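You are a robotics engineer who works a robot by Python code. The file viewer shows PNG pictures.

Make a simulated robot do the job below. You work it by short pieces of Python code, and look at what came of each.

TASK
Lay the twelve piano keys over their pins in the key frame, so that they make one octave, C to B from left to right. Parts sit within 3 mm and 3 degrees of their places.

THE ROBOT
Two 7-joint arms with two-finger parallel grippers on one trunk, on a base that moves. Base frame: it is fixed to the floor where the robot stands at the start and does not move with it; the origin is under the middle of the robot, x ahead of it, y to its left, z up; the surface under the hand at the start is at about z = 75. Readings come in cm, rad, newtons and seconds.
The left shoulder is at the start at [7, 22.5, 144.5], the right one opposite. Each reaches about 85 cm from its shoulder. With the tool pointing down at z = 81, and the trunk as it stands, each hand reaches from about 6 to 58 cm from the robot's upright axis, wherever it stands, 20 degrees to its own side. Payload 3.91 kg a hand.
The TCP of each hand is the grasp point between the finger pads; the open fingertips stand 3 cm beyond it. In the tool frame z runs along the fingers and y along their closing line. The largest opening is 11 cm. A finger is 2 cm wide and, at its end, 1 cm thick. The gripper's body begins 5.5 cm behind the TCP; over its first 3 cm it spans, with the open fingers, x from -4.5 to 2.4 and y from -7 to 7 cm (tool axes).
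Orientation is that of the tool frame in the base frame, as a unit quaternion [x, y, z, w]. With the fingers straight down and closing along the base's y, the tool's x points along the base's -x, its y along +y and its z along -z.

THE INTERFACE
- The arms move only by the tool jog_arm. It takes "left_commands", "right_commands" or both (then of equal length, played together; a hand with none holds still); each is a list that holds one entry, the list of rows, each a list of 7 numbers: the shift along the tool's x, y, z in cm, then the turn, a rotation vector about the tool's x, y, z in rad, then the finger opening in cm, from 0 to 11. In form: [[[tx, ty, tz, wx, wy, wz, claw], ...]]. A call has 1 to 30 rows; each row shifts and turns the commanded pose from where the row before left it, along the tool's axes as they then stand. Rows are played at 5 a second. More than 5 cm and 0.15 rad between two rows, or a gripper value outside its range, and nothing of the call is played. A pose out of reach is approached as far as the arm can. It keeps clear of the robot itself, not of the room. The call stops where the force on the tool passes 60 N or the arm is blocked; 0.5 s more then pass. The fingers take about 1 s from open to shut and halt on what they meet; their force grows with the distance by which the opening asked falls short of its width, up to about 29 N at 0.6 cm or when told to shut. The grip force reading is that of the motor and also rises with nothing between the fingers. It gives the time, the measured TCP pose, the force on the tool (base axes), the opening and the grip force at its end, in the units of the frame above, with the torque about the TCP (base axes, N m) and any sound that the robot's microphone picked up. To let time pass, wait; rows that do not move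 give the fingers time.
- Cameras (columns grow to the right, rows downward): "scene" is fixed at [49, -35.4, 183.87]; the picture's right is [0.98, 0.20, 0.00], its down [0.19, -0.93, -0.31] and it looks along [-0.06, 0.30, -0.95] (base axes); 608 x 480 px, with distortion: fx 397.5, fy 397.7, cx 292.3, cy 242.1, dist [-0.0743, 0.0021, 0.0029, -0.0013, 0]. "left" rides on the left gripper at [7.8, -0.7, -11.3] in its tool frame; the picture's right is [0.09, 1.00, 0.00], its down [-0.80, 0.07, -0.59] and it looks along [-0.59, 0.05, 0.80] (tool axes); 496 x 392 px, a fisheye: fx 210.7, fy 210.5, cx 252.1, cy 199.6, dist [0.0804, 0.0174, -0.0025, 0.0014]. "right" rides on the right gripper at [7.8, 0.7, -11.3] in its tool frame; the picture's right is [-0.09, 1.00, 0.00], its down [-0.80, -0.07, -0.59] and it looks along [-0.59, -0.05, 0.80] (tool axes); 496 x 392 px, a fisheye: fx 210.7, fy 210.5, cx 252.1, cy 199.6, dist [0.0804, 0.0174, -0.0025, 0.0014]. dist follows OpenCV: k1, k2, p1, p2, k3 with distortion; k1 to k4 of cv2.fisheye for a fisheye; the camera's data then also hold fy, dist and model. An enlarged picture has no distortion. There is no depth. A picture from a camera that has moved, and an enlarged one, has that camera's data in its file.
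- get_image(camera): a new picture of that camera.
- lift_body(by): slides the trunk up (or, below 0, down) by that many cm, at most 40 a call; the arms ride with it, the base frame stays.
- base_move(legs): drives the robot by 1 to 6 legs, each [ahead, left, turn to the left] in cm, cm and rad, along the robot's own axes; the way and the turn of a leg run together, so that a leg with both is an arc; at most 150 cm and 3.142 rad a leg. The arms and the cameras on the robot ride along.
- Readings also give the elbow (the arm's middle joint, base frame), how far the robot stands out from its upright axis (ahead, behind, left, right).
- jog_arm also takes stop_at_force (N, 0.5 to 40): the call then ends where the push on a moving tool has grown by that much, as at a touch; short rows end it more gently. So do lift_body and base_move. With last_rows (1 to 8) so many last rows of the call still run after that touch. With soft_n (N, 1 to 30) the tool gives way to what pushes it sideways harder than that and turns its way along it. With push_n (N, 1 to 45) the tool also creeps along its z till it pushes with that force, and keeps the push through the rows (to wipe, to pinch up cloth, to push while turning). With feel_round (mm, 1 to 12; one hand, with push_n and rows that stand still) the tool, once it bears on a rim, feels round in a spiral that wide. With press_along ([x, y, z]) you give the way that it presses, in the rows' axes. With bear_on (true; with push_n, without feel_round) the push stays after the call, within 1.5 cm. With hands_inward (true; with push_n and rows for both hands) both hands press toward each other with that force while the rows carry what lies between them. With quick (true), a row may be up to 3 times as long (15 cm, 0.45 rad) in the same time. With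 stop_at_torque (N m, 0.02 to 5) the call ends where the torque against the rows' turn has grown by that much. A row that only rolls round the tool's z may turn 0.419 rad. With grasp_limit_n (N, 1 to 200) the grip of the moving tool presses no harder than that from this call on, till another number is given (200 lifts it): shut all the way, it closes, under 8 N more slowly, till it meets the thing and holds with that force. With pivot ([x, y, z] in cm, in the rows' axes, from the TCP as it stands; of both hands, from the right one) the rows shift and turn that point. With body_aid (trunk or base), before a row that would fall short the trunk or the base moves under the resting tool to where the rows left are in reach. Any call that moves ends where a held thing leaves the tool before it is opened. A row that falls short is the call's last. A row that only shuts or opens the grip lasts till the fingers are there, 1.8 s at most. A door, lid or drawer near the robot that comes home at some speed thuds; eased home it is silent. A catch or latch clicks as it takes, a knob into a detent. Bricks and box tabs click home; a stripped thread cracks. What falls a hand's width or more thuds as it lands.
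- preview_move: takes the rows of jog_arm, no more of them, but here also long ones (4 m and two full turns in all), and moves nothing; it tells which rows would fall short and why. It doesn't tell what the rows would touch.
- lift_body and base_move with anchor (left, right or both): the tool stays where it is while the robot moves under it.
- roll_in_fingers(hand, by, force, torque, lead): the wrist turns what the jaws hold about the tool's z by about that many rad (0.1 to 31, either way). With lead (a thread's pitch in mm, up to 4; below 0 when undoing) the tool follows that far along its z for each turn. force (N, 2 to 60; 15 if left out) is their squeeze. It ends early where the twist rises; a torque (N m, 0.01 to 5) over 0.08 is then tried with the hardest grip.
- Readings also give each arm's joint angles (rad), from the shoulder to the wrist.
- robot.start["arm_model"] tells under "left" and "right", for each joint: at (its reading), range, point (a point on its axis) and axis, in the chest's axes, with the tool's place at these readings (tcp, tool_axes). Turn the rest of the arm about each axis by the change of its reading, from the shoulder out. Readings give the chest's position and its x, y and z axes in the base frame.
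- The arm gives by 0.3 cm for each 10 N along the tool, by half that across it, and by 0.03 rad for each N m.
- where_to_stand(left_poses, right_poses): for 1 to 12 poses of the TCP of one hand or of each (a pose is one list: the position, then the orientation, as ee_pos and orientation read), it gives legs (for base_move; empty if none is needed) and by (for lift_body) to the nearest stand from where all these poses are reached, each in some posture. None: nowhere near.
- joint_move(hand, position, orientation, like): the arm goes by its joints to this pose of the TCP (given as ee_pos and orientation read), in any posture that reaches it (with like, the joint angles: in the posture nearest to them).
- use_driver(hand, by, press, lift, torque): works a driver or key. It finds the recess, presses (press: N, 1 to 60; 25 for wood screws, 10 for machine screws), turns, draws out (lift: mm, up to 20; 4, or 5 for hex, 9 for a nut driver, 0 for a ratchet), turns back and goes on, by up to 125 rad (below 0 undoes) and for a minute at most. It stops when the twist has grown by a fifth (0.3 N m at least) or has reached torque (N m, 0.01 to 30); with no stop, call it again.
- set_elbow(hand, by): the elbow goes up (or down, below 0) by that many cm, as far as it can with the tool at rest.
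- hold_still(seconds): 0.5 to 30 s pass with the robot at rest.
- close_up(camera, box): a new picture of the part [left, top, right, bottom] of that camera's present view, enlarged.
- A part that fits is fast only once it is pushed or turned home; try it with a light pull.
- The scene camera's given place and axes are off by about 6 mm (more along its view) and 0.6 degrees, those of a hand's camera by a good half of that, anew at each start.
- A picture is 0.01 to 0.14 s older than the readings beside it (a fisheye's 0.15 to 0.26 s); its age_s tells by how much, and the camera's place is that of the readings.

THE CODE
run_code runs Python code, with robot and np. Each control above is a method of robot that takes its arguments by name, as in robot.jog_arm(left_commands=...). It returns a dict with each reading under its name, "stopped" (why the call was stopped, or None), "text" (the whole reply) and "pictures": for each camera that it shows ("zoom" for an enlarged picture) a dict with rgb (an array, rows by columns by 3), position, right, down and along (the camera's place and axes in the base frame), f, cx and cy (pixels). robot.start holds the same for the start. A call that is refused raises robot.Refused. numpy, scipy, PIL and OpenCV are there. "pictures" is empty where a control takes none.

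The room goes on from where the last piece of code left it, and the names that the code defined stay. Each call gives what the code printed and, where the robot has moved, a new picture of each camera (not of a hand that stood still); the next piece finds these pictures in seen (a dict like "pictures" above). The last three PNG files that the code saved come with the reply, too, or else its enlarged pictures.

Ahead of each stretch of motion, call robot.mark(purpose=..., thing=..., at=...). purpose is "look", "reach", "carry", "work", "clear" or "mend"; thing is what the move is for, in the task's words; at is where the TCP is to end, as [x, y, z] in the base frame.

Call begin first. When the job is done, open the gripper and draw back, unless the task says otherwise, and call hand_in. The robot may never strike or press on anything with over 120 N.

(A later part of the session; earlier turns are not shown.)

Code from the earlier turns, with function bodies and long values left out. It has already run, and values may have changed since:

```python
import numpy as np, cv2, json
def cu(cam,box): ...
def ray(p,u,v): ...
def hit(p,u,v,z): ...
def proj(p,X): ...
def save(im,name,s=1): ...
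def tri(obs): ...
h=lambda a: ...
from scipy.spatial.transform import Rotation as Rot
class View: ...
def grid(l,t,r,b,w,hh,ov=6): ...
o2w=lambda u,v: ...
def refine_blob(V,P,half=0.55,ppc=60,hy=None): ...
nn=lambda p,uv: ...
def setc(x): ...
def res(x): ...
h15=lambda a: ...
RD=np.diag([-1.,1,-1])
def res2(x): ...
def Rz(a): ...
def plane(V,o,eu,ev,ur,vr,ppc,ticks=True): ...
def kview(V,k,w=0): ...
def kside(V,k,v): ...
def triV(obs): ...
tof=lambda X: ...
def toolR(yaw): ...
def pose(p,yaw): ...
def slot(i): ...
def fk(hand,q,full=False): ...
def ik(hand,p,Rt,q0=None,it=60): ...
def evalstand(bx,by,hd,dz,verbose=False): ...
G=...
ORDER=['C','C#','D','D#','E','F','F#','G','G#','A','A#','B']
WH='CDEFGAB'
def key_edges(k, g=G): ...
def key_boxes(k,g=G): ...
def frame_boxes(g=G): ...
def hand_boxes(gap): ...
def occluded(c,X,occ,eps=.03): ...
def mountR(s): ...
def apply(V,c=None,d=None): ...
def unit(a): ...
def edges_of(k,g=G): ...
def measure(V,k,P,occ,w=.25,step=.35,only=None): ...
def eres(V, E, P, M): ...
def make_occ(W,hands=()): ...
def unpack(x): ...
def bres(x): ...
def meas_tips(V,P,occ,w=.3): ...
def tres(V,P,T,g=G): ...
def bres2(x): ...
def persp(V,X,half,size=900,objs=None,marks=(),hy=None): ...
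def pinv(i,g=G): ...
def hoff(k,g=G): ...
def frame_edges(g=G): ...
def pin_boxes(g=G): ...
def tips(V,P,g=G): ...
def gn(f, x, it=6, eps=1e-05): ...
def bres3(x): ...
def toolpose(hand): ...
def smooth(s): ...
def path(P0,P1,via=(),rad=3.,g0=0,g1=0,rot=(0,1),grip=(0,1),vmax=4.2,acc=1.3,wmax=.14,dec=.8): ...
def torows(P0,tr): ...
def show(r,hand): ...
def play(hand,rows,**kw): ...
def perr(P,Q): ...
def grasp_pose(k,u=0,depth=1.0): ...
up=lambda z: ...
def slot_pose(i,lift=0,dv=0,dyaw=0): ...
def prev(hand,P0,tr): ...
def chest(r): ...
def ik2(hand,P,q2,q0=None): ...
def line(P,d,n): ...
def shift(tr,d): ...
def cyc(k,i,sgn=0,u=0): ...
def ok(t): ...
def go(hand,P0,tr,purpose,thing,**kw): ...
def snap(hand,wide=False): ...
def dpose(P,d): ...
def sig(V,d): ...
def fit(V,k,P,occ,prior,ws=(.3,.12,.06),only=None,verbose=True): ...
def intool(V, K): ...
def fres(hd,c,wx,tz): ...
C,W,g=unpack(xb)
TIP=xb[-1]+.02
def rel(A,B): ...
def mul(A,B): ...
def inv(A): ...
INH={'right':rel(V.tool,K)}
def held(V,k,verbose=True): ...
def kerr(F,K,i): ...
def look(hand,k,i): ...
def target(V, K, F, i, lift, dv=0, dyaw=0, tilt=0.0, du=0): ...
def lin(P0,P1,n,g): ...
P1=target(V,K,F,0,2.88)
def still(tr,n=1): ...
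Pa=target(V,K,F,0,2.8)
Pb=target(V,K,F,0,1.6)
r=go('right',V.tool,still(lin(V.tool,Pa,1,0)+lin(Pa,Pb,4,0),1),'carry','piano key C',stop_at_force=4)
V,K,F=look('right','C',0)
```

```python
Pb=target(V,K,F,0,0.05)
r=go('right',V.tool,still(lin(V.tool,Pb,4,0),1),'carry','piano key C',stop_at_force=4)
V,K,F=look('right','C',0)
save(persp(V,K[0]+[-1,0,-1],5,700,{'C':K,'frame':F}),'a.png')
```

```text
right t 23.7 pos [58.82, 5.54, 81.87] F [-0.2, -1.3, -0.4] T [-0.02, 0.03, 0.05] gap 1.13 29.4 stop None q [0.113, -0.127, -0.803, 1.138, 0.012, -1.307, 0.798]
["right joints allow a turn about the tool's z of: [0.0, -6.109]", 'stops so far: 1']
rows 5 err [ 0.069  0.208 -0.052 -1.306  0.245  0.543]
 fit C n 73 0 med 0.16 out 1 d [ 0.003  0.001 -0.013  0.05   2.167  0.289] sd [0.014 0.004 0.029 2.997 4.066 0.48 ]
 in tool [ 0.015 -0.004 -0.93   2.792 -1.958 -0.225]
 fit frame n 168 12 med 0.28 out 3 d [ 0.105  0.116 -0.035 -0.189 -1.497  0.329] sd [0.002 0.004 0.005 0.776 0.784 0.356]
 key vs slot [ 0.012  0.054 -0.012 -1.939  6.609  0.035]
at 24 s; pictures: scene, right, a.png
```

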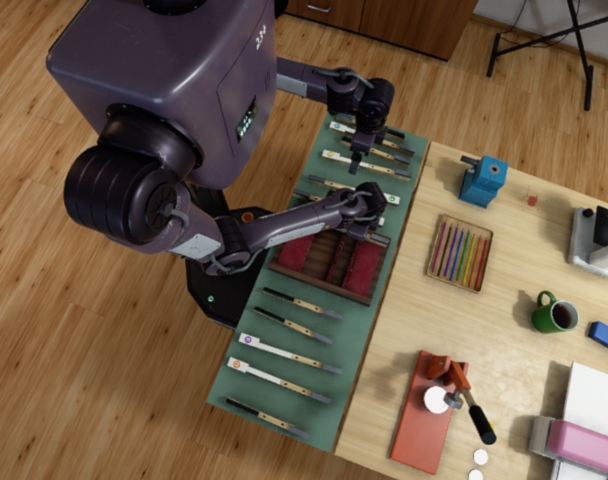

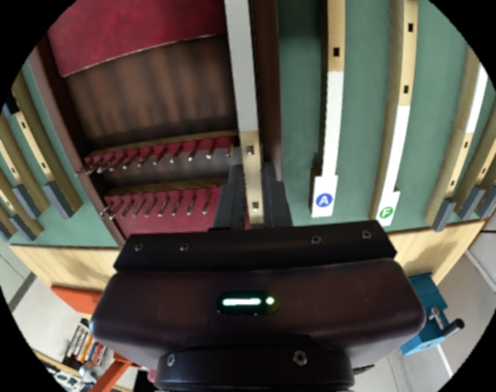

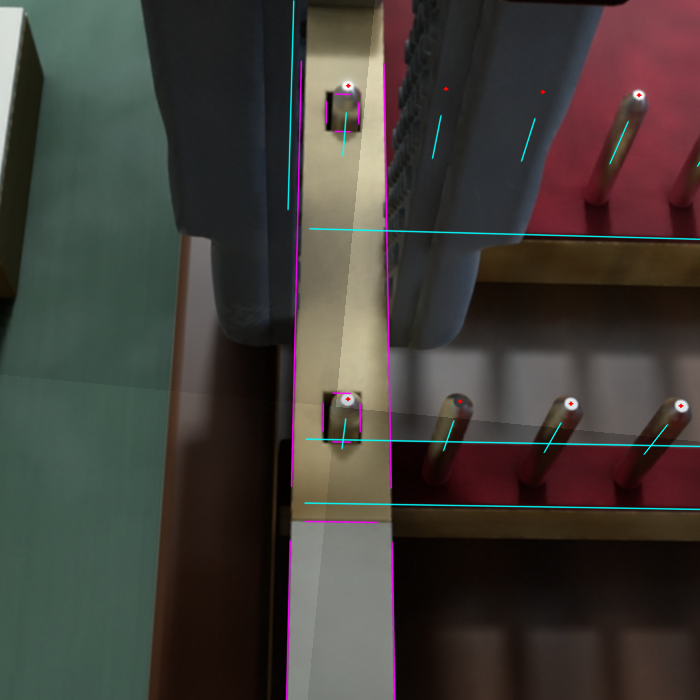

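```python
PLACED={}
def world(V,F,ref='frame'): return mul(W[ref],rel(F,V.tool))
def leave_to(hand,P0,kdone,knext,g_open,u=0,depth=.95,turn=0,rise=5,gap=2.8):
    r=go(hand,P0,[(P0[0],P0[1],g_open)],'clear','piano key '+kdone)
    if r is None or r['stopped'] or r[hand+'_finger_gap']<g_open-.2: print('check');return None
    P1=grasp_pose(knext,u,depth)
    if turn: P1=(*P1,[0,0,turn*np.pi])
    z=P0[0][2]+rise
    tr=path(P0,P1,[P0[0]+up(rise),np.r_[P1[0][:2],max(z-1.5,P1[0][2]+6)]],[2.5,3],g_open,gap,rot=(3.5,-4.5),grip=(4,-10))
    return go(hand,P0,still(tr),'reach','piano key '+(knext if knext in WH else '(black)'))
def pre(hand,k,gap=2.8):
    V=snap(hand);occ=make_occ(W,[(V.tool,gap)]);K=fit(V,k,W[k],occ,[.3,.3,.3,.002,.002,.006],ws=(.4,.15,.06));print(' tips in key',intool(V,K))
    save(persp(V,V.tool[0]+V.tool[1]@[2,0,2],5,600,{k:K}),'a.png');return V,K
W['C']=mul(W['frame'],rel(F,K));PLACED[0]='C'
r=leave_to('right',world(V,F),'C','D',2.0)
if r: V,K=pre('right','D')
def scene_frame():
    V=View('scene',grid(262,198,400,312,80,64));apply(V);return V
Vs_=scene_frame();save(persp(Vs_,W['frame'][0]+W['frame'][1]@[-4,0,1],16,1000),'b.png')
```

```text
right t 24.6 pos [58.87, 5.53, 81.85] F [0.0, 0.2, 0.1] T [0.0, 0.03, 0.02] gap 1.96 0.1 stop None q [0.115, -0.129, -0.801, 1.134, 0.012, -1.307, 0.796]
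["right joints allow a turn about the tool's z of: [0.0, -6.109]", 'stops so far: 1']
rows 1 err [ 0.091 -0.051 -0.07   0.213 -1.121  0.411]
right t 28.9 pos [50.35, -37.61, 79.13] F [1.0, 0.4, -0.1] T [-0.01, -0.01, -0.01] gap 2.64 0.0 stop None q [-0.19, 0.117, 0.361, 1.377, -0.496, -1.196, 0.124]
["right joints allow a turn about the tool's z of: [1.92, -4.712]", 'stops so far: 1']
rows 18 err [ 0.13  -0.062  0.052  1.145 -1.231  4.001]
 fit D n 105 0 med 0.35 out 2 d [ 0.106  0.019 -0.112  0.087 -0.857  1.57 ] sd [0.013 0.002 0.029 1.999 1.815 0.348]
 tips in key [ 0.027 -0.078 -0.786  1.058 -0.376  2.431]
at 29 s; pictures: scene, right, a.png, b.png
```

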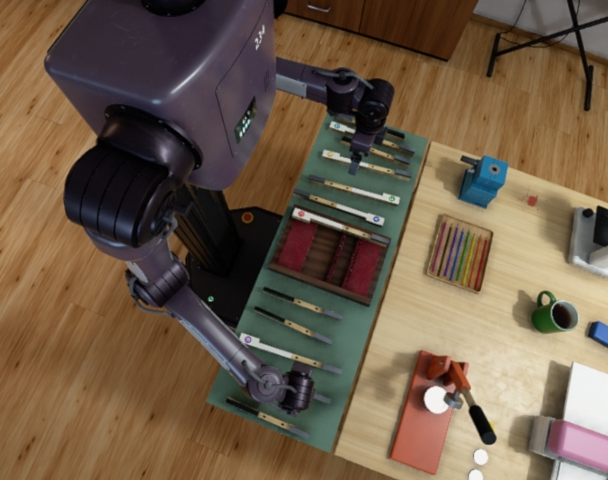

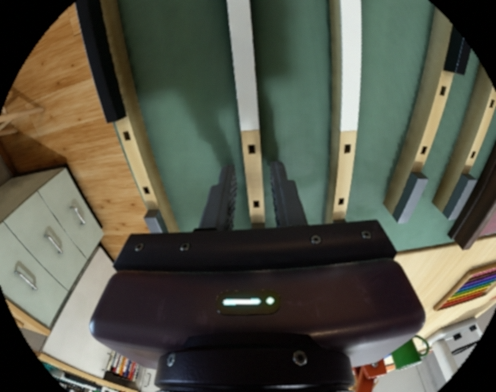

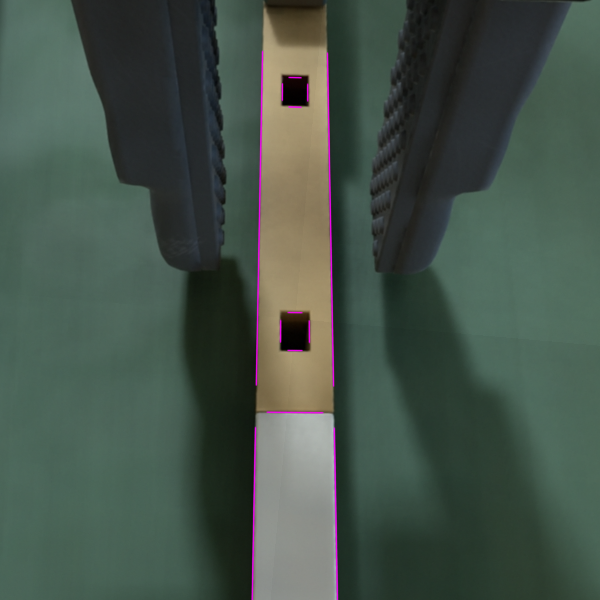

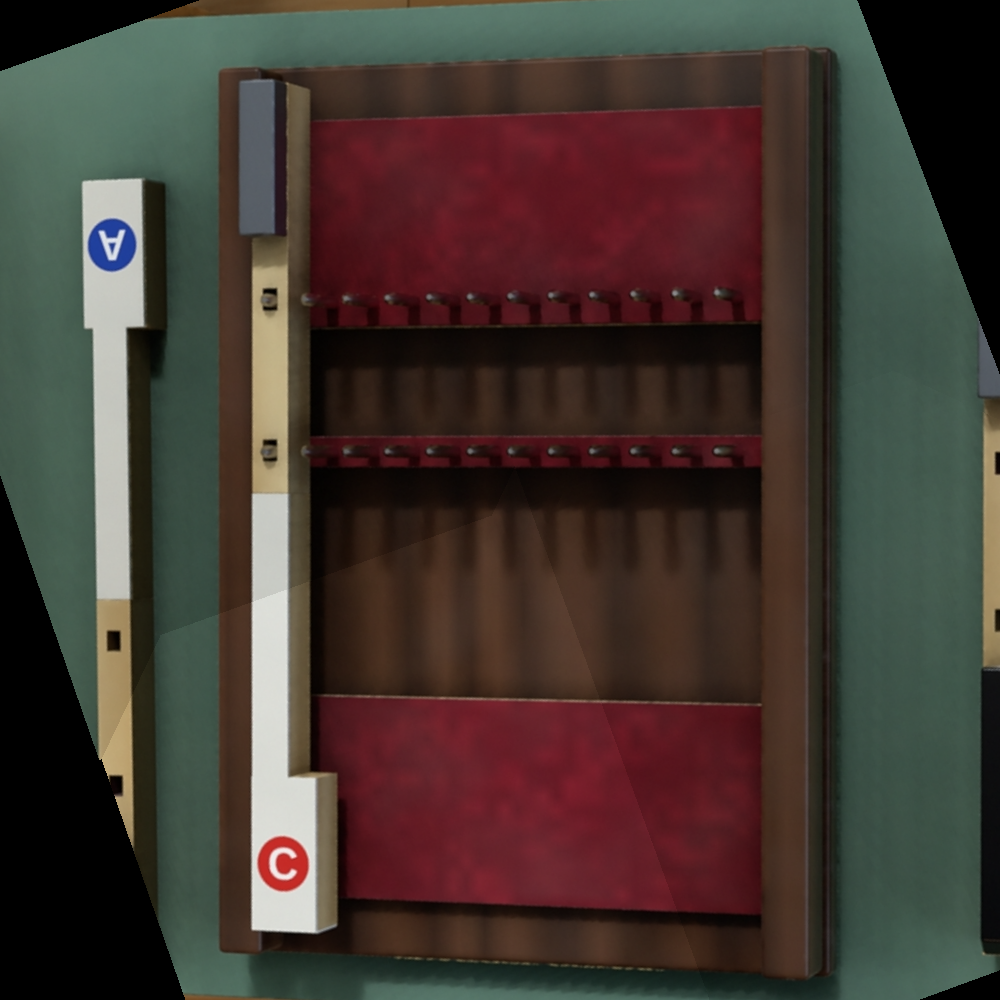

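```python
def scene_check(pic=True):
    V=scene_frame();occ=make_occ(W)
    F=fit(V,'frame',W['frame'],occ,[.1,.1,1e-4,1e-5,1e-5,.005],ws=(.15,.08),verbose=False);print('frame moved',perr(F,W['frame'])[[0,1,5]])
    for i,k in sorted(PLACED.items()):
        K=fit(V,k,slot_pose(i),occ,[.2,.2,1e-4,1e-5,1e-5,.02],ws=(.15,.06),verbose=False);e=kerr(W['frame'],K,i);W[k]=K
        print(ORDER[i],k,'u v yaw',e[[0,1,5]],'front v',round(e[1]-(18 if k in WH else 12.9)*e[5]/1e3,3),'back v',round(e[1]+9.45*e[5]/1e3,3))
    if pic: save(persp(V,W['frame'][0]+W['frame'][1]@[-4,0,1],16,900),'b.png')
    return V
nm_=lambda k:'piano key '+k if k in WH else 'black piano key'
def carry(hand,V,K,k,i,turn=0,lift=3.15,fix=None,hi=2.6):
    P0=mul(W[k],rel(K,V.tool));t=intool(V,K);tr=[]
    if fix is not None:
        d=np.array([0,-t[1],-fix-t[2]]);t[:3]+=d;Pg=(P0[0]+W[k][1]@d,P0[1]);tr=[(*Pg,2.2)]
    else: Pg=P0
    r=go(hand,P0,tr+[(*Pg,0)],'reach',nm_(k))
    if r is None or r['stopped'] or not .7<r[hand+'_finger_gap']<1.3: print('check grip');return None
    Tk=(np.array([t[0],0,t[2]+TIP]),Rot.from_rotvec([0,t[4]/1e3,0]).as_matrix()@RD);INH[hand]=inv(Tk)
    P1=mul(slot_pose(i,lift),Tk)
    if turn: P1=(*P1,[0,0,turn*np.pi])
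    z=P1[0][2]+hi
    tr=path(Pg,P1,[np.r_[Pg[0][:2],z],np.r_[P1[0][:2],z]],[3,2.2],0,0,rot=(5.5,-2))
    return go(hand,Pg,still(tr,2),'carry',nm_(k))
def pic(V,K,F,k,half=7,size=800): save(persp(V,V.tool[0]+V.tool[1]@[3,0,3],half,size,{k:K,'frame':F}),'a.png')
_=scene_check(False)
r=carry('right',V,K,'D',2)
if r: V,K,F=look('right','D',2);pic(V,K,F,'D')
```

```text
frame moved [ 0.011  0.    -0.71 ]
C C u v yaw [ 0.051  0.018 -0.596] front v 0.029 back v 0.013
right t 29.9 pos [50.38, -37.71, 79.1] F [-0.9, 0.8, -0.1] T [0.01, -0.06, -0.01] gap 1.19 29.2 stop None q [-0.187, 0.117, 0.36, 1.374, -0.496, -1.196, 0.124]
["right joints allow a turn about the tool's z of: [1.92, -4.712]", 'stops so far: 1']
rows 1 err [ 0.278  0.031 -0.127 -1.392  1.244  0.961]
right t 34.3 pos [58.51, 2.67, 85.19] F [-0.3, 0.8, -1.1] T [-0.02, -0.01, 0.04] gap 1.18 29.4 stop None q [0.058, -0.038, -0.757, 1.347, -0.077, -1.415, 0.827]
["right joints allow a turn about the tool's z of: [1.222, -6.283]", 'stops so far: 1']
rows 18 err [ 0.221 -0.075 -0.16   1.181 -0.759  3.288]
 fit D n 82 0 med 0.2 out 1 d [-0.114  0.007  0.079  0.075 -3.882 -0.318] sd [0.013 0.003 0.025 2.996 3.54  0.479]
 in tool [ 0.139 -0.007 -0.865 -0.075  3.506  0.318]
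 fit frame n 169 15 med 0.29 out 1 d [ 0.083 -0.092 -0.151  0.968 -0.957 -0.779] sd [0.002 0.003 0.007 0.711 0.599 0.354]
 key vs slot [ 0.026  0.031  3.215  0.297 -3.683  3.748]
at 34 s; pictures: scene, right, a.png
```

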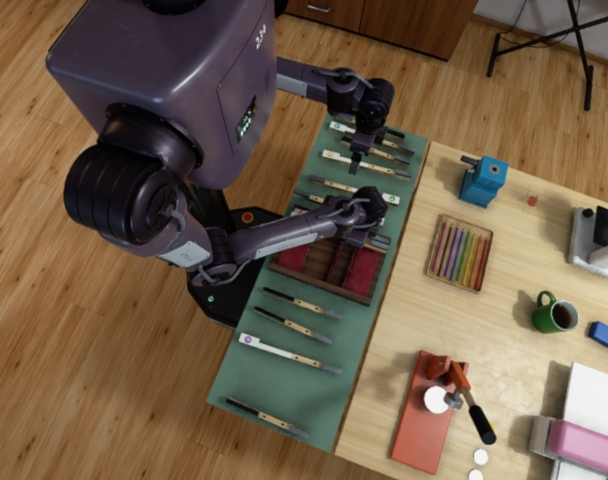

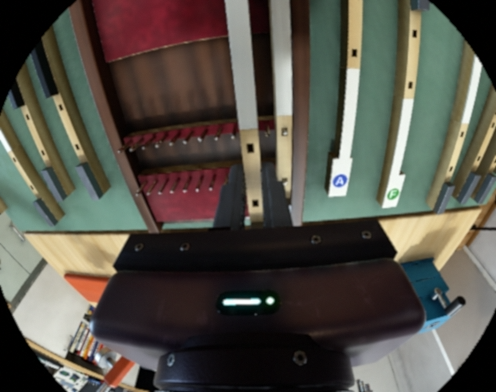

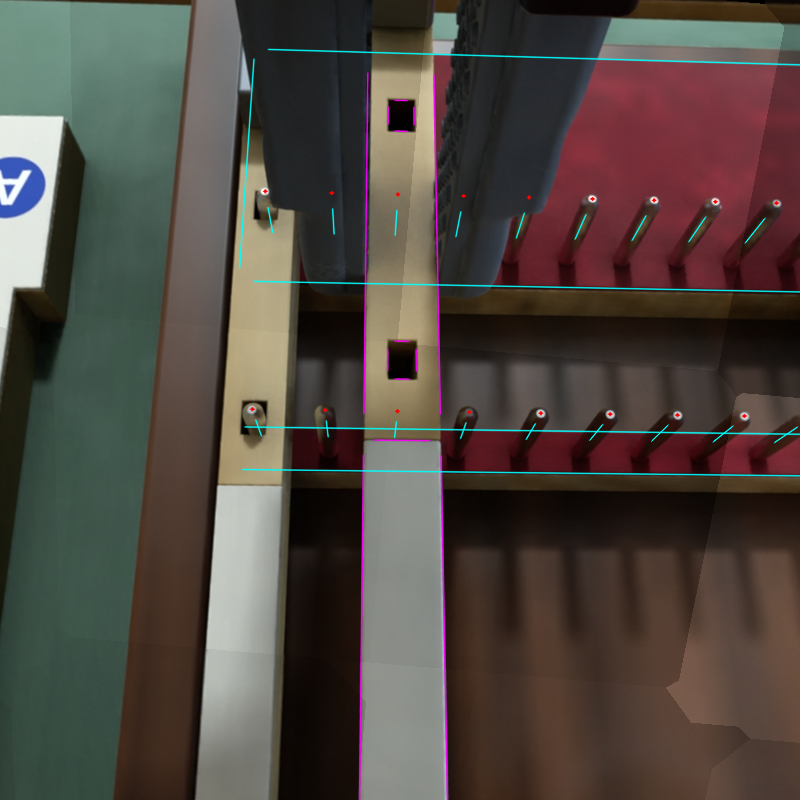

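```python
def insert(hand,V,K,F,k,i,end=.08,dv=0,dyaw=0,du=0,tilt=0.,dv2=None,dyaw2=None):
    l0=kerr(F,K,i)[2];la=min(l0-.15,2.85)
    Pa=target(V,K,F,i,la,dv,dyaw,tilt,du);Pb=target(V,K,F,i,end,dv if dv2 is None else dv2,dyaw if dyaw2 is None else dyaw2,tilt,du)
    return go(hand,V.tool,still(lin(V.tool,Pa,1,0)+lin(Pa,Pb,max(1,int(np.ceil((la-end)/.4))),0),1),'carry',nm_(k),stop_at_force=4)
r=insert('right',V,K,F,'D',2,dv=-.015,dyaw=.001)
V,K,F=look('right','D',2);pic(V,K,F,'D')
```

```text
right t 36.3 pos [58.38, 2.72, 81.87] F [0.9, -0.2, 0.4] T [0.01, 0.03, -0.02] gap 1.18 29.1 stop None q [0.084, -0.058, -0.768, 1.22, -0.059, -1.319, 0.831]
["right joints allow a turn about the tool's z of: [0.698, -6.109]", 'stops so far: 1']
rows 9 err [-0.009  0.147 -0.111 -2.887  1.087 -5.493]
 fit D n 65 0 med 0.09 out 0 d [ 0.022 -0.009 -0.152  0.013 17.672 -0.968] sd [0.016 0.006 0.073 2.997 9.584 0.757]
 in tool [  0.129   0.002  -0.711  -0.092 -14.167   1.285]
 fit frame n 149 13 med 0.35 out 4 d [ 0.069  0.06  -0.268  0.331 -2.997 -1.095] sd [0.002 0.003 0.006 0.844 0.758 0.383]
 key vs slot [ 0.028 -0.036 -0.063 -1.923 17.111 -5.154]
at 36 s; pictures: scene, right, a.png
```

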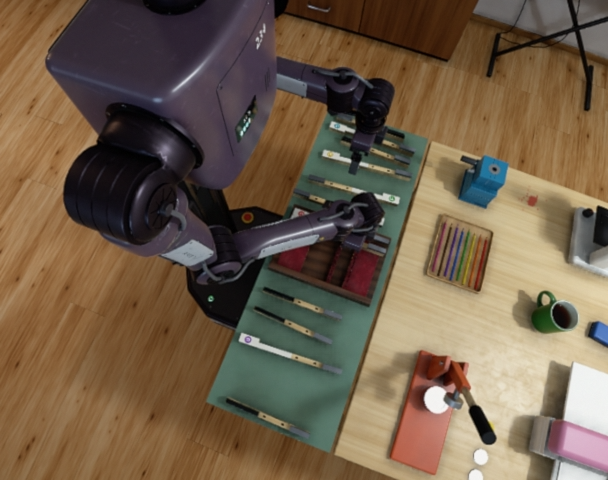

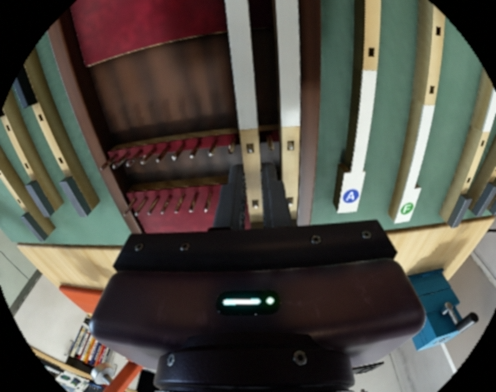

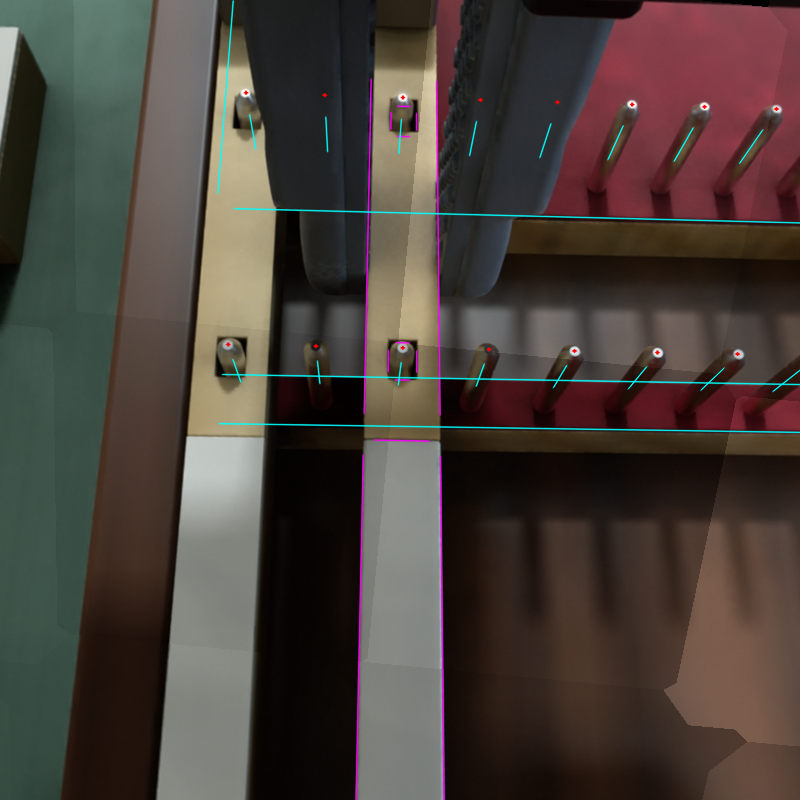

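```python
def look2(hand,k,i):
    # with the pins in the holes: keep the pose in the hand, refit only the frame
    V=snap(hand);K=mul(V.tool,INH[hand]);Wk=dict(W);Wk[k]=K;occ=make_occ(Wk,[(V.tool,1.25)])
    K=fit(V,k,K,occ,[.02,.05,.01,.0005,.0005,.005],ws=(.1,.05),only=('wood','tail','ww','kbase','kfront','krear'))
    F=fit(V,'frame',W['frame'],occ,[.3,.3,.3,.003,.003,.005]);e=kerr(F,K,i);print(' key vs slot',e);return V,K,F
W['D']=slot_pose(2);PLACED[2]='D'
r=leave_to('right',world(V,F),'D','B',1.75)
if r:
    VB,KB=pre('right','B')
    _=scene_check()
    P0=toolpose('left');P1=grasp_pose('E',0,.9)
    tr=path(P0,P1,[P1[0]+up(7)],4,11,2.8,rot=(0,-4),grip=(0,.4),vmax=2.6)
    r=go('left',P0,still(tr,2),'reach','piano key E')
    if r: V,K=pre('left','E')
```

```text
right t 37.1 pos [58.4, 2.59, 81.87] F [0.8, 0.4, 0.4] T [-0.02, -0.01, 0.0] gap 1.73 0.1 stop None q [0.084, -0.059, -0.764, 1.216, -0.061, -1.318, 0.829]
["right joints allow a turn about the tool's z of: [0.698, -6.109]", 'stops so far: 1']
rows 1 err [-0.014 -0.06  -0.21   0.622  0.023 -1.519]
right t 41.0 pos [51.79, -30.59, 78.85] F [0.0, -0.7, -0.6] T [0.0, -0.03, -0.01] gap 2.64 0.1 stop None q [-0.23, 0.154, 0.126, 1.433, -0.487, -1.178, 0.307]
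["right joints allow a turn about the tool's z of: [1.745, -5.236]", 'stops so far: 1']
rows 16 err [ 0.068 -0.05  -0.317  4.941 -2.668 -2.061]
 fit B n 105 0 med 0.34 out 1 d [ 0.138  0.004 -0.261  0.09  -0.627  1.226] sd [0.013 0.002 0.025 1.998 1.753 0.352]
 tips in key [-0.065 -0.044 -1.005  4.679 -2.336 -3.289]
frame moved [ 0.011  0.    -0.676]
C C u v yaw [ 0.049  0.017 -1.092] front v 0.037 back v 0.007
D D u v yaw [ 0.005 -0.045 -4.988] front v 0.044 back v -0.092
left t 43.9 pos [63.47, 28.28, 79.13] F [0.2, 0.8, -0.5] T [0.01, -0.02, 0.02] gap 2.76 0.0 stop None q [-0.168, -0.044, 0.272, 1.414, -0.014, -1.241, -0.176]
["left joints allow a turn about the tool's z of: [5.411, -0.873]", 'stops so far: 1']
rows 13 err [-0.022  0.118 -0.063 -0.013 -0.488  1.497]
 fit E n 101 0 med 0.36 out 2 d [ 0.162  0.066 -0.131 -0.083 -0.888  2.456] sd [0.012 0.002 0.024 1.999 1.762 0.364]
 tips in key [-0.173  0.054 -0.832  0.028  0.402 -0.959]
at 44 s; pictures: scene, right, left, b.png, a.png
```

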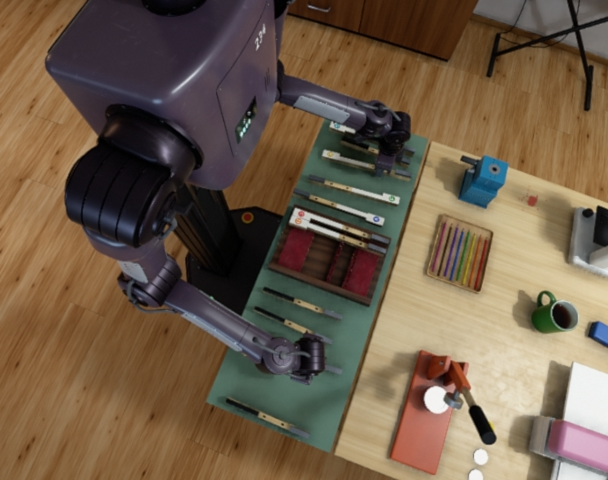

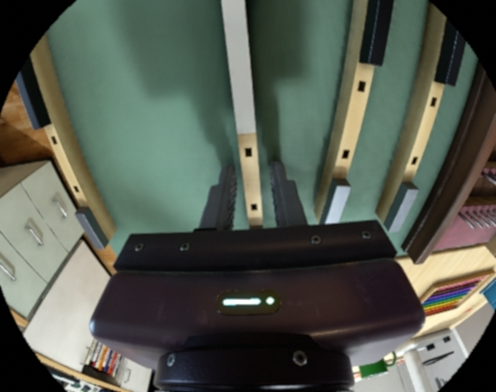

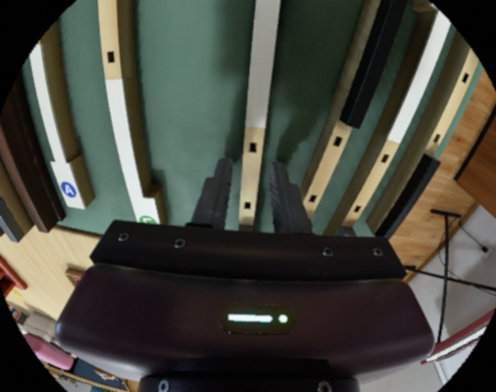

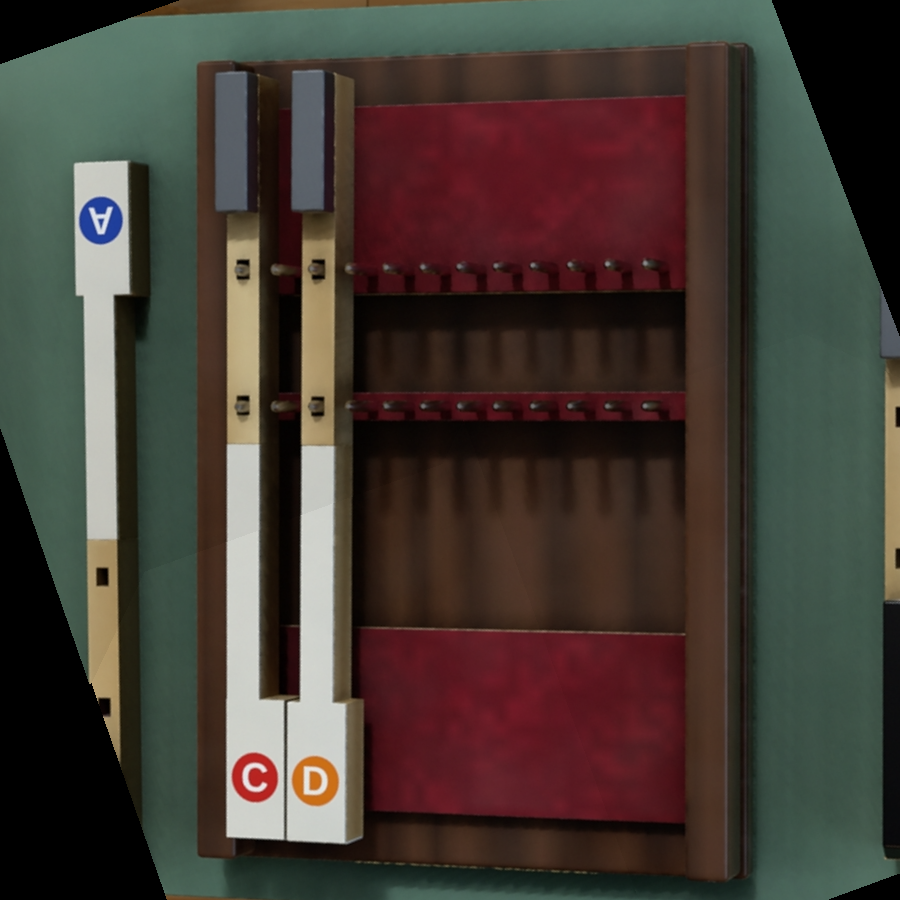

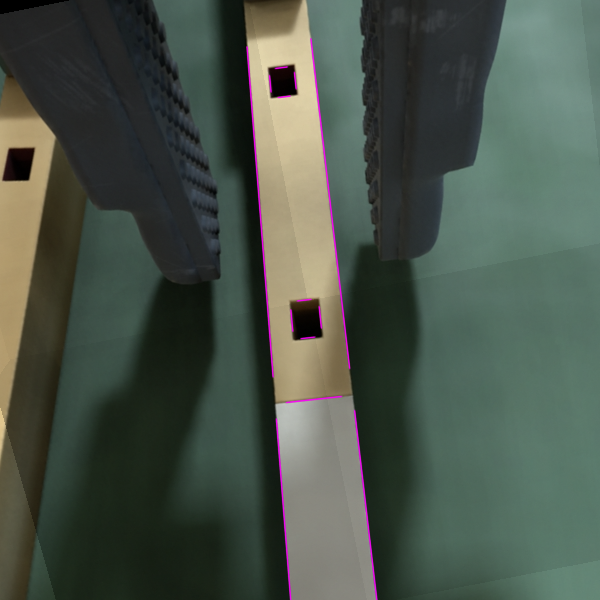

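```python
r=carry('left',V,K,'E',4)
if r: V,K,F=look('left','E',4);pic(V,K,F,'E')
```

```text
left t 44.9 pos [63.56, 28.29, 79.16] F [0.3, 1.4, 0.7] T [0.03, 0.01, 0.02] gap 1.12 28.7 stop None q [-0.166, -0.04, 0.269, 1.414, -0.012, -1.243, -0.175]
["left joints allow a turn about the tool's z of: [5.411, -0.873]", 'stops so far: 1']
rows 1 err [ 0.065  0.015 -0.13   1.346  1.877  0.119]
left t 48.8 pos [57.71, 0.02, 85.25] F [0.7, 0.0, -1.9] T [0.03, -0.01, 0.02] gap 1.12 28.5 stop None q [-0.084, 0.009, -0.646, 1.501, 0.291, -1.424, 0.361]
["left joints allow a turn about the tool's z of: [6.109, -1.047]", 'stops so far: 1']
rows 15 err [ 0.043 -0.05   0.1    1.508  3.453  6.862]
 fit E n 80 0 med 0.32 out 0 d [-0.067 -0.003  0.069 -0.066 -0.796 -0.132] sd [0.012 0.003 0.024 2.996 3.539 0.478]
 in tool [-0.108  0.003 -0.901  0.066  1.198  0.132]
 fit frame n 138 16 med 0.28 out 1 d [ 0.059  0.091  0.101 -0.177 -3.784  3.006] sd [0.002 0.002 0.006 0.707 0.633 0.324]
 key vs slot [-0.065 -0.141  3.217  1.638  6.438  3.721]
at 49 s; pictures: scene, left, a.png
```

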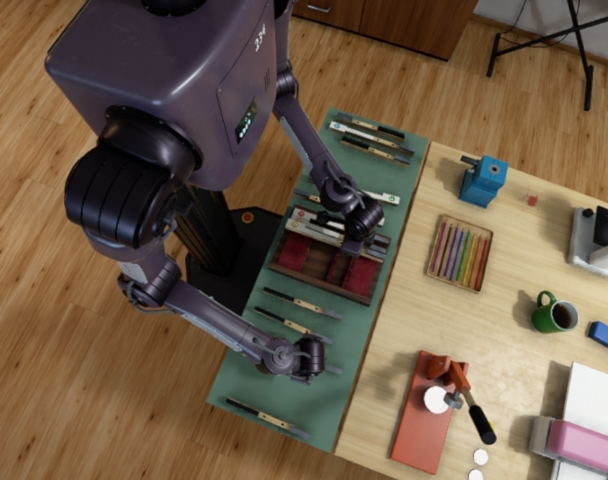

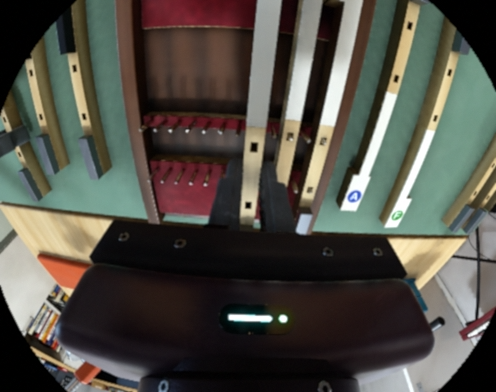

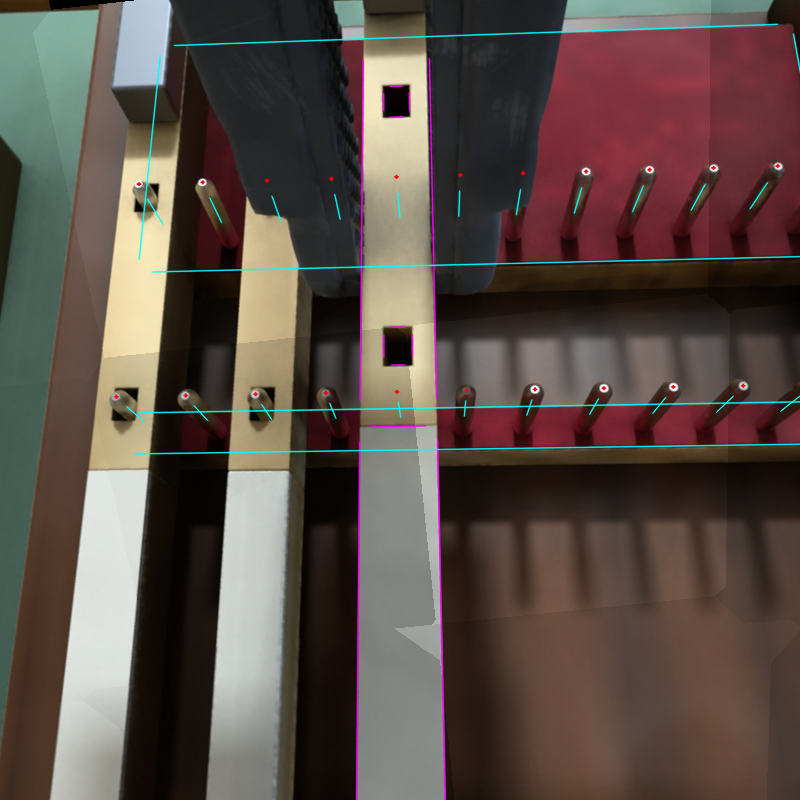

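```python
r=insert('left',V,K,F,'E',4,end=.9,dyaw=.003)
V,K,F=look2('left','E',4);pic(V,K,F,'E')
```

```text
left t 50.4 pos [57.73, -0.05, 82.92] F [0.1, -3.5, 0.2] T [-0.09, -0.03, -0.03] gap 1.12 28.9 stop None q [-0.084, -0.017, -0.609, 1.419, 0.267, -1.354, 0.349]
["left joints allow a turn about the tool's z of: [6.109, -0.873]", 'stops so far: 1']
rows 7 err [ 0.006  0.065  0.006 -3.919  2.339 -4.576]
 fit E n 64 0 med 0.2 out 0 d [ 0.    -0.002 -0.001 -0.002  0.023 -0.284] sd [0.008 0.003 0.01  0.5   0.498 0.488]
 fit frame n 121 15 med 0.33 out 1 d [-0.002  0.091 -0.073  1.082 -0.764  1.155] sd [0.002 0.003 0.006 0.733 0.634 0.387]
 key vs slot [ 0.051  0.059  1.076 -3.542  5.793 -0.016]
at 50 s; pictures: scene, left, a.png
```

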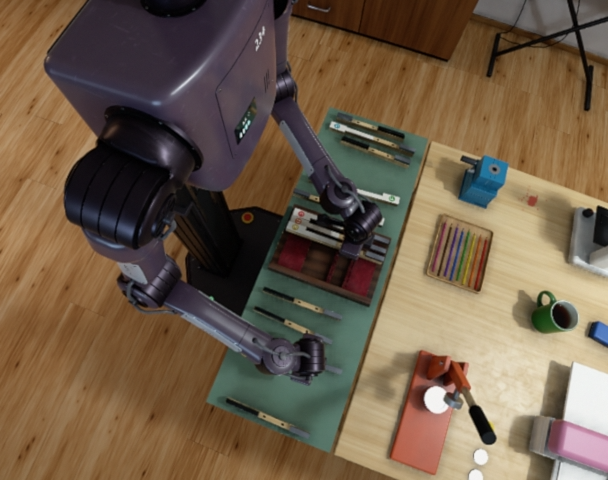

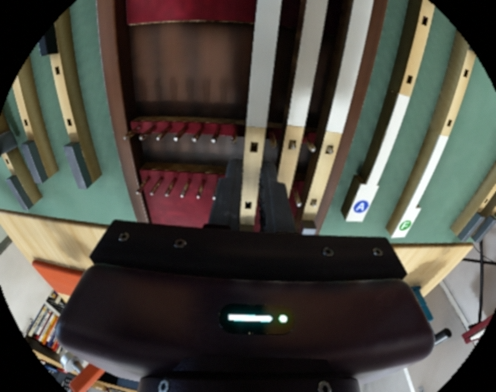

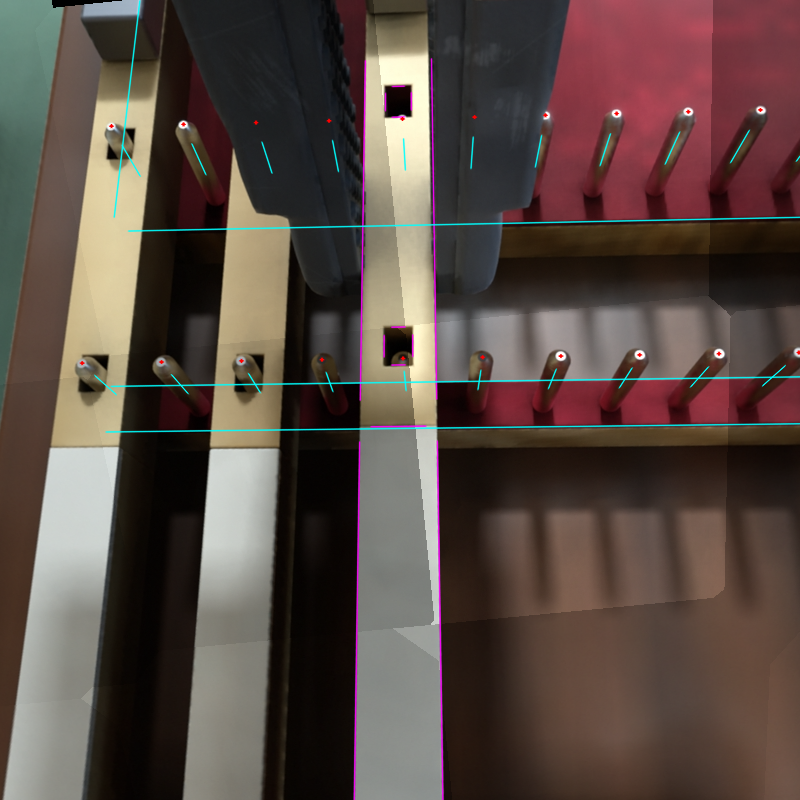

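```python
def finish(hand,V,K,F,k,i,end=.1,dv=0,dyaw=0,du=0):
    l0=kerr(F,K,i)[2];Pb=target(V,K,F,i,end,dv,dyaw,0,du)
    return go(hand,V.tool,still(lin(V.tool,Pb,max(2,int(np.ceil((l0-end)/.4))),0),1),'carry',nm_(k),stop_at_force=5)
r=finish('left',V,K,F,'E',4,end=.15,dv=-.03)
V,K,F=look2('left','E',4);pic(V,K,F,'E')
P0=world(V,F);P1=(*grasp_pose('F',0,.65),[0,0,-np.pi])
tr=path(P0,P1,[P0[0]+up(5),np.r_[P1[0][:2],P1[0][2]+6]],[2.5,3],1.75,2.8,rot=(3.5,-4.5),grip=(4,-10));print(len(tr));print(prev('left',P0,tr[(len(tr)+1)%2::2]))
```

```text
left t 51.4 pos [57.81, 0.12, 81.91] F [-1.1, -2.7, 0.3] T [-0.06, 0.03, -0.07] gap 1.12 29.0 stop None q [-0.077, -0.028, -0.604, 1.379, 0.262, -1.325, 0.351]
["left joints allow a turn about the tool's z of: [6.109, -0.698]", 'stops so far: 1']
rows 4 err [ 0.064  0.106 -0.112  0.95  -1.36  -0.28 ]
 fit E n 64 0 med 0.19 out 0 d [-0.    -0.002 -0.001 -0.001  0.024 -0.508] sd [0.008 0.004 0.01  0.5   0.498 0.494]
 fit frame n 124 15 med 0.31 out 3 d [ 0.053  0.115 -0.066 -0.539 -2.234  0.087] sd [0.002 0.002 0.005 0.712 0.647 0.414]
 key vs slot [ 0.012  0.05   0.034 -0.973  5.901  0.569]
29
every row is in reach
at 51 s; pictures: scene, left, a.png
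```

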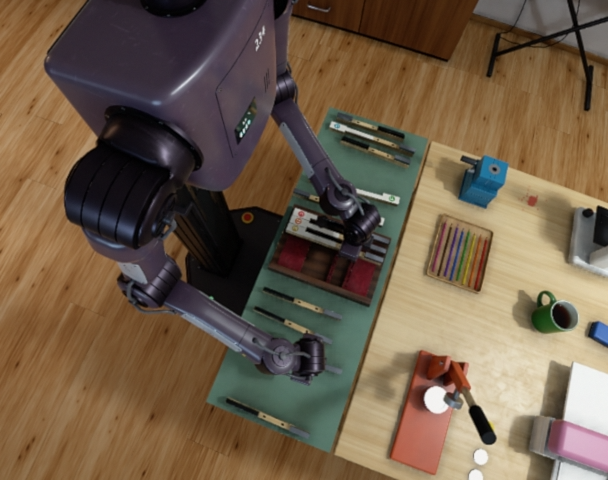

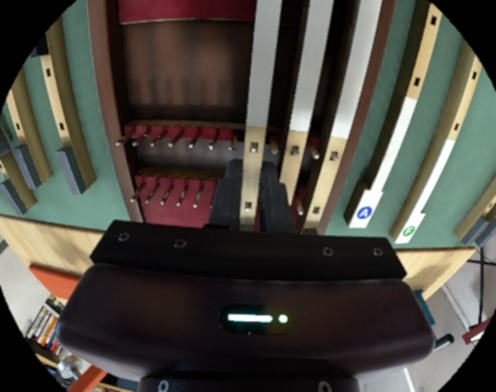

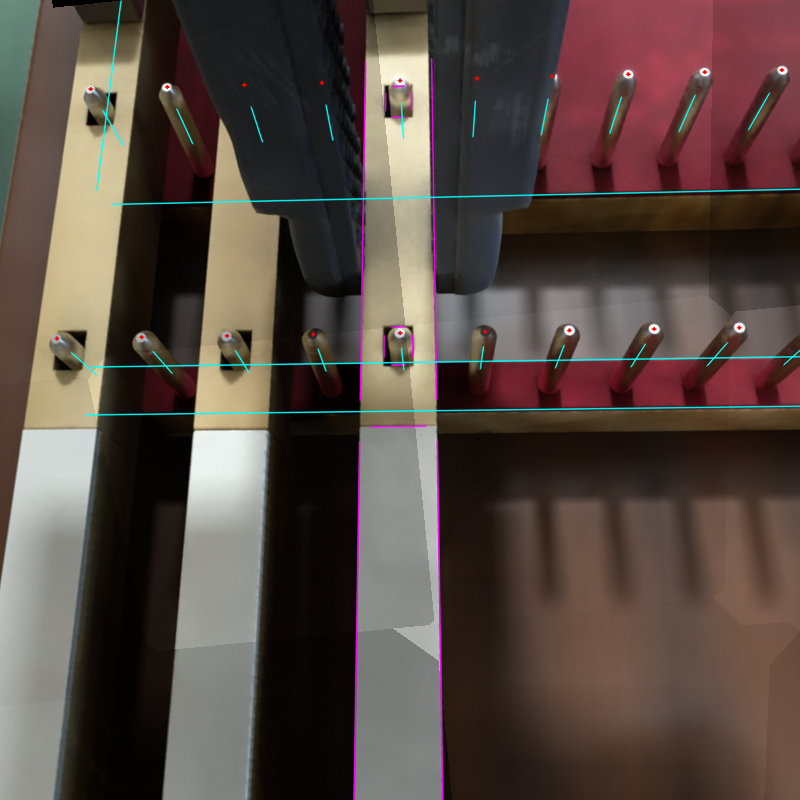

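```python
W['E']=slot_pose(4);PLACED[4]='E'
r=leave_to('left',world(V,F),'E','F',1.7,depth=.6,turn=-1)
if r:
    V,K=pre('left','F')
    _=scene_check()
```

```text
left t 52.4 pos [57.75, 0.19, 81.9] F [0.4, 0.2, 0.9] T [0.0, -0.01, 0.01] gap 1.74 0.1 stop None q [-0.077, -0.028, -0.602, 1.377, 0.26, -1.325, 0.349]
["left joints allow a turn about the tool's z of: [6.109, -0.698]", 'stops so far: 1']
rows 1 err [ 0.173  0.2   -0.255  1.624 -1.059  1.785]
left t 59.2 pos [52.3, 20.2, 79.24] F [-0.4, 0.1, 0.2] T [0.01, -0.03, 0.01] gap 2.63 0.1 stop None q [-0.143, 0.679, -0.672, 1.627, -0.71, -0.923, -1.62]
["left joints allow a turn about the tool's z of: [2.443, -3.316]", 'stops so far: 1']
rows 30 err [ 0.139  0.073 -0.157  1.105 -1.186 -0.394]
 fit F n 100 0 med 0.45 out 2 d [-0.191  0.193 -0.109 -0.135 -0.719  1.588] sd [0.011 0.003 0.025 1.998 1.792 0.386]
 tips in key [ 0.041 -0.258 -0.648 -0.879  1.984 -1.982]
frame moved [ 0.013  0.    -1.086]
C C u v yaw [ 0.049  0.017 -1.003] front v 0.035 back v 0.008
D D u v yaw [0.01  0.029 0.091] front v 0.027 back v 0.03
E E u v yaw [-0.005  0.026 -0.296] front v 0.032 back v 0.024
at 59 s; pictures: scene, left, a.png, b.png
```

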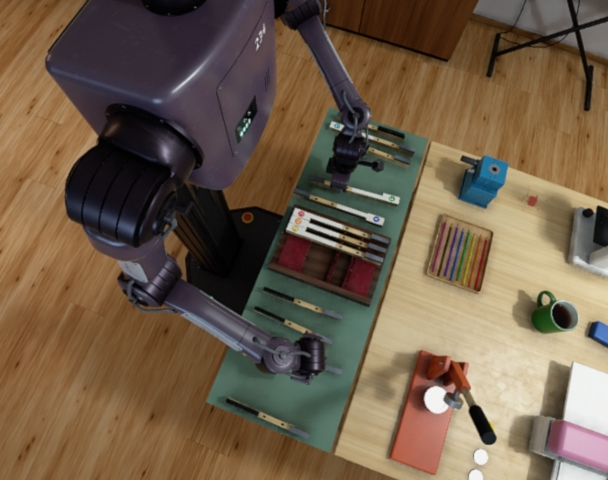

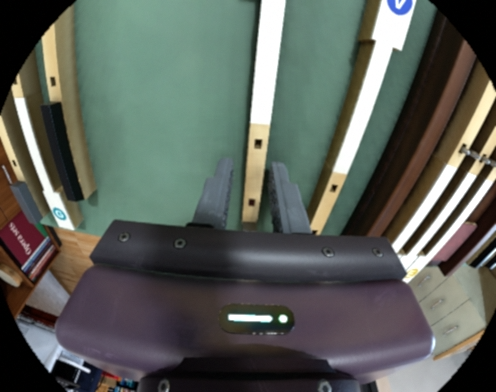

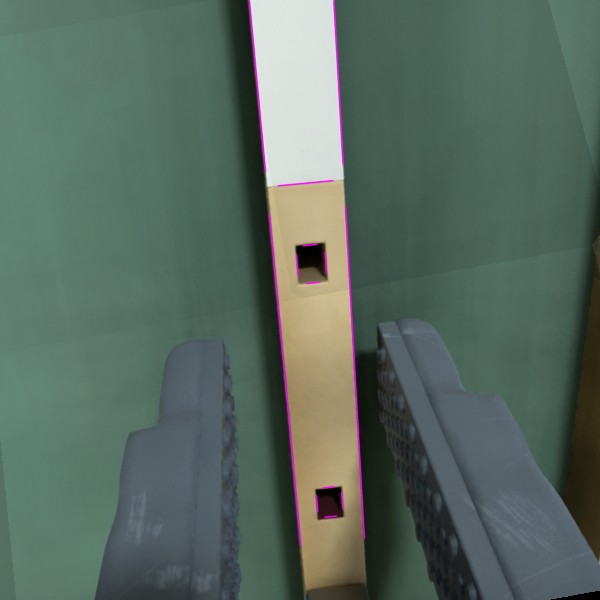

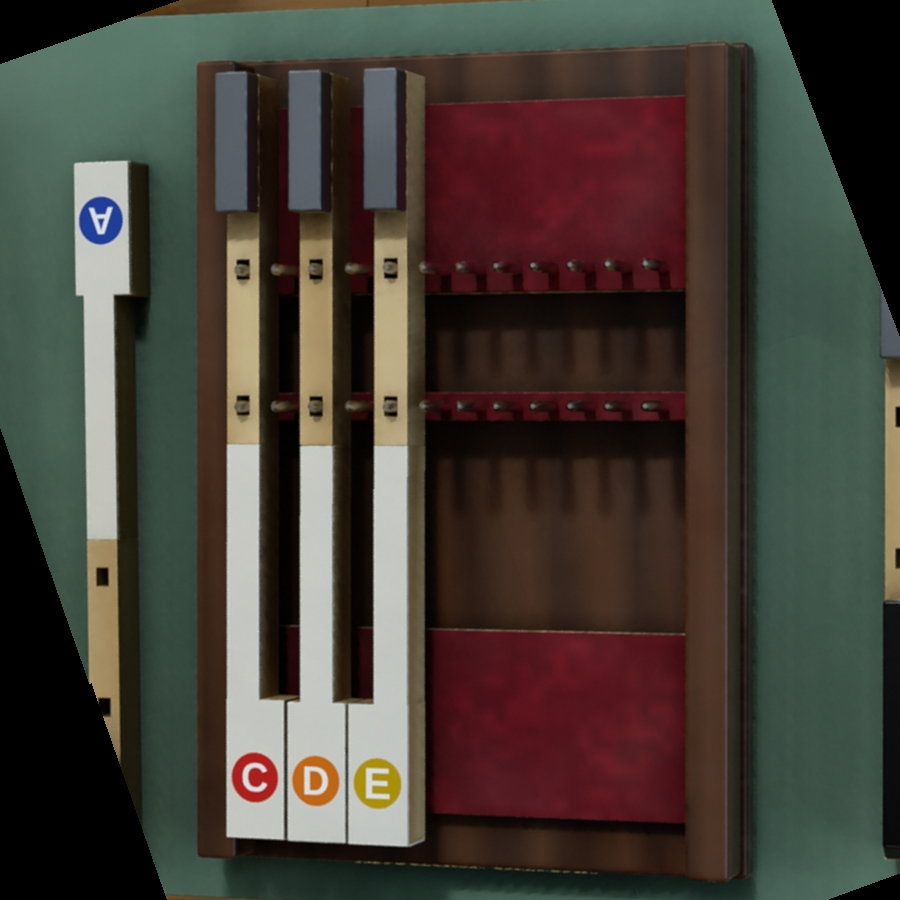

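```python
r=carry('left',V,K,'F',5,turn=1,fix=.62,hi=3.0)
if r: V,K,F=look('left','F',5);pic(V,K,F,'F')
```

```text
left t 60.1 pos [52.23, 19.72, 79.32] F [-0.5, -0.3, -0.5] T [-0.01, -0.09, 0.01] gap 1.15 28.8 stop None q [-0.155, 0.665, -0.654, 1.628, -0.707, -0.935, -1.637]
["left joints allow a turn about the tool's z of: [2.443, -3.316]", 'stops so far: 1']
rows 2 err [-0.111 -0.043 -0.078 -0.374  1.858  2.608]
left t 66.9 pos [57.62, -1.53, 85.24] F [0.6, -0.2, -1.0] T [0.01, -0.04, -0.01] gap 1.14 28.8 stop None q [-0.044, 0.028, -0.663, 1.482, 0.038, -1.426, 0.625]
["left joints allow a turn about the tool's z of: [6.109, -1.571]", 'stops so far: 1']
left t 67.2 pos [57.61, -1.53, 85.24] F [0.2, 0.1, -0.6] T [0.03, -0.02, 0.02] gap 1.14 28.7 stop None q [-0.044, 0.028, -0.663, 1.482, 0.038, -1.426, 0.625]
["left joints allow a turn about the tool's z of: [6.109, -1.571]", 'stops so far: 1']
rows 31 err [ 0.06  -0.132 -0.037 -0.325 -2.9   -1.483]
 fit F n 78 0 med 0.32 out 0 d [-0.046 -0.007  0.041 -0.093  1.177 -0.24 ] sd [0.012 0.003 0.025 2.996 3.801 0.51 ]
 in tool [ 0.082  0.007 -0.661  0.092  0.808  0.24 ]
 fit frame n 130 15 med 0.36 out 4 d [ 0.019 -0.003  0.029 -0.52   0.071  0.928] sd [0.002 0.003 0.006 0.816 0.557 0.352]
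 key vs slot [ 0.002 -0.139  3.125  0.103 -1.794 -2.652]
at 67 s; pictures: scene, left, a.png
```

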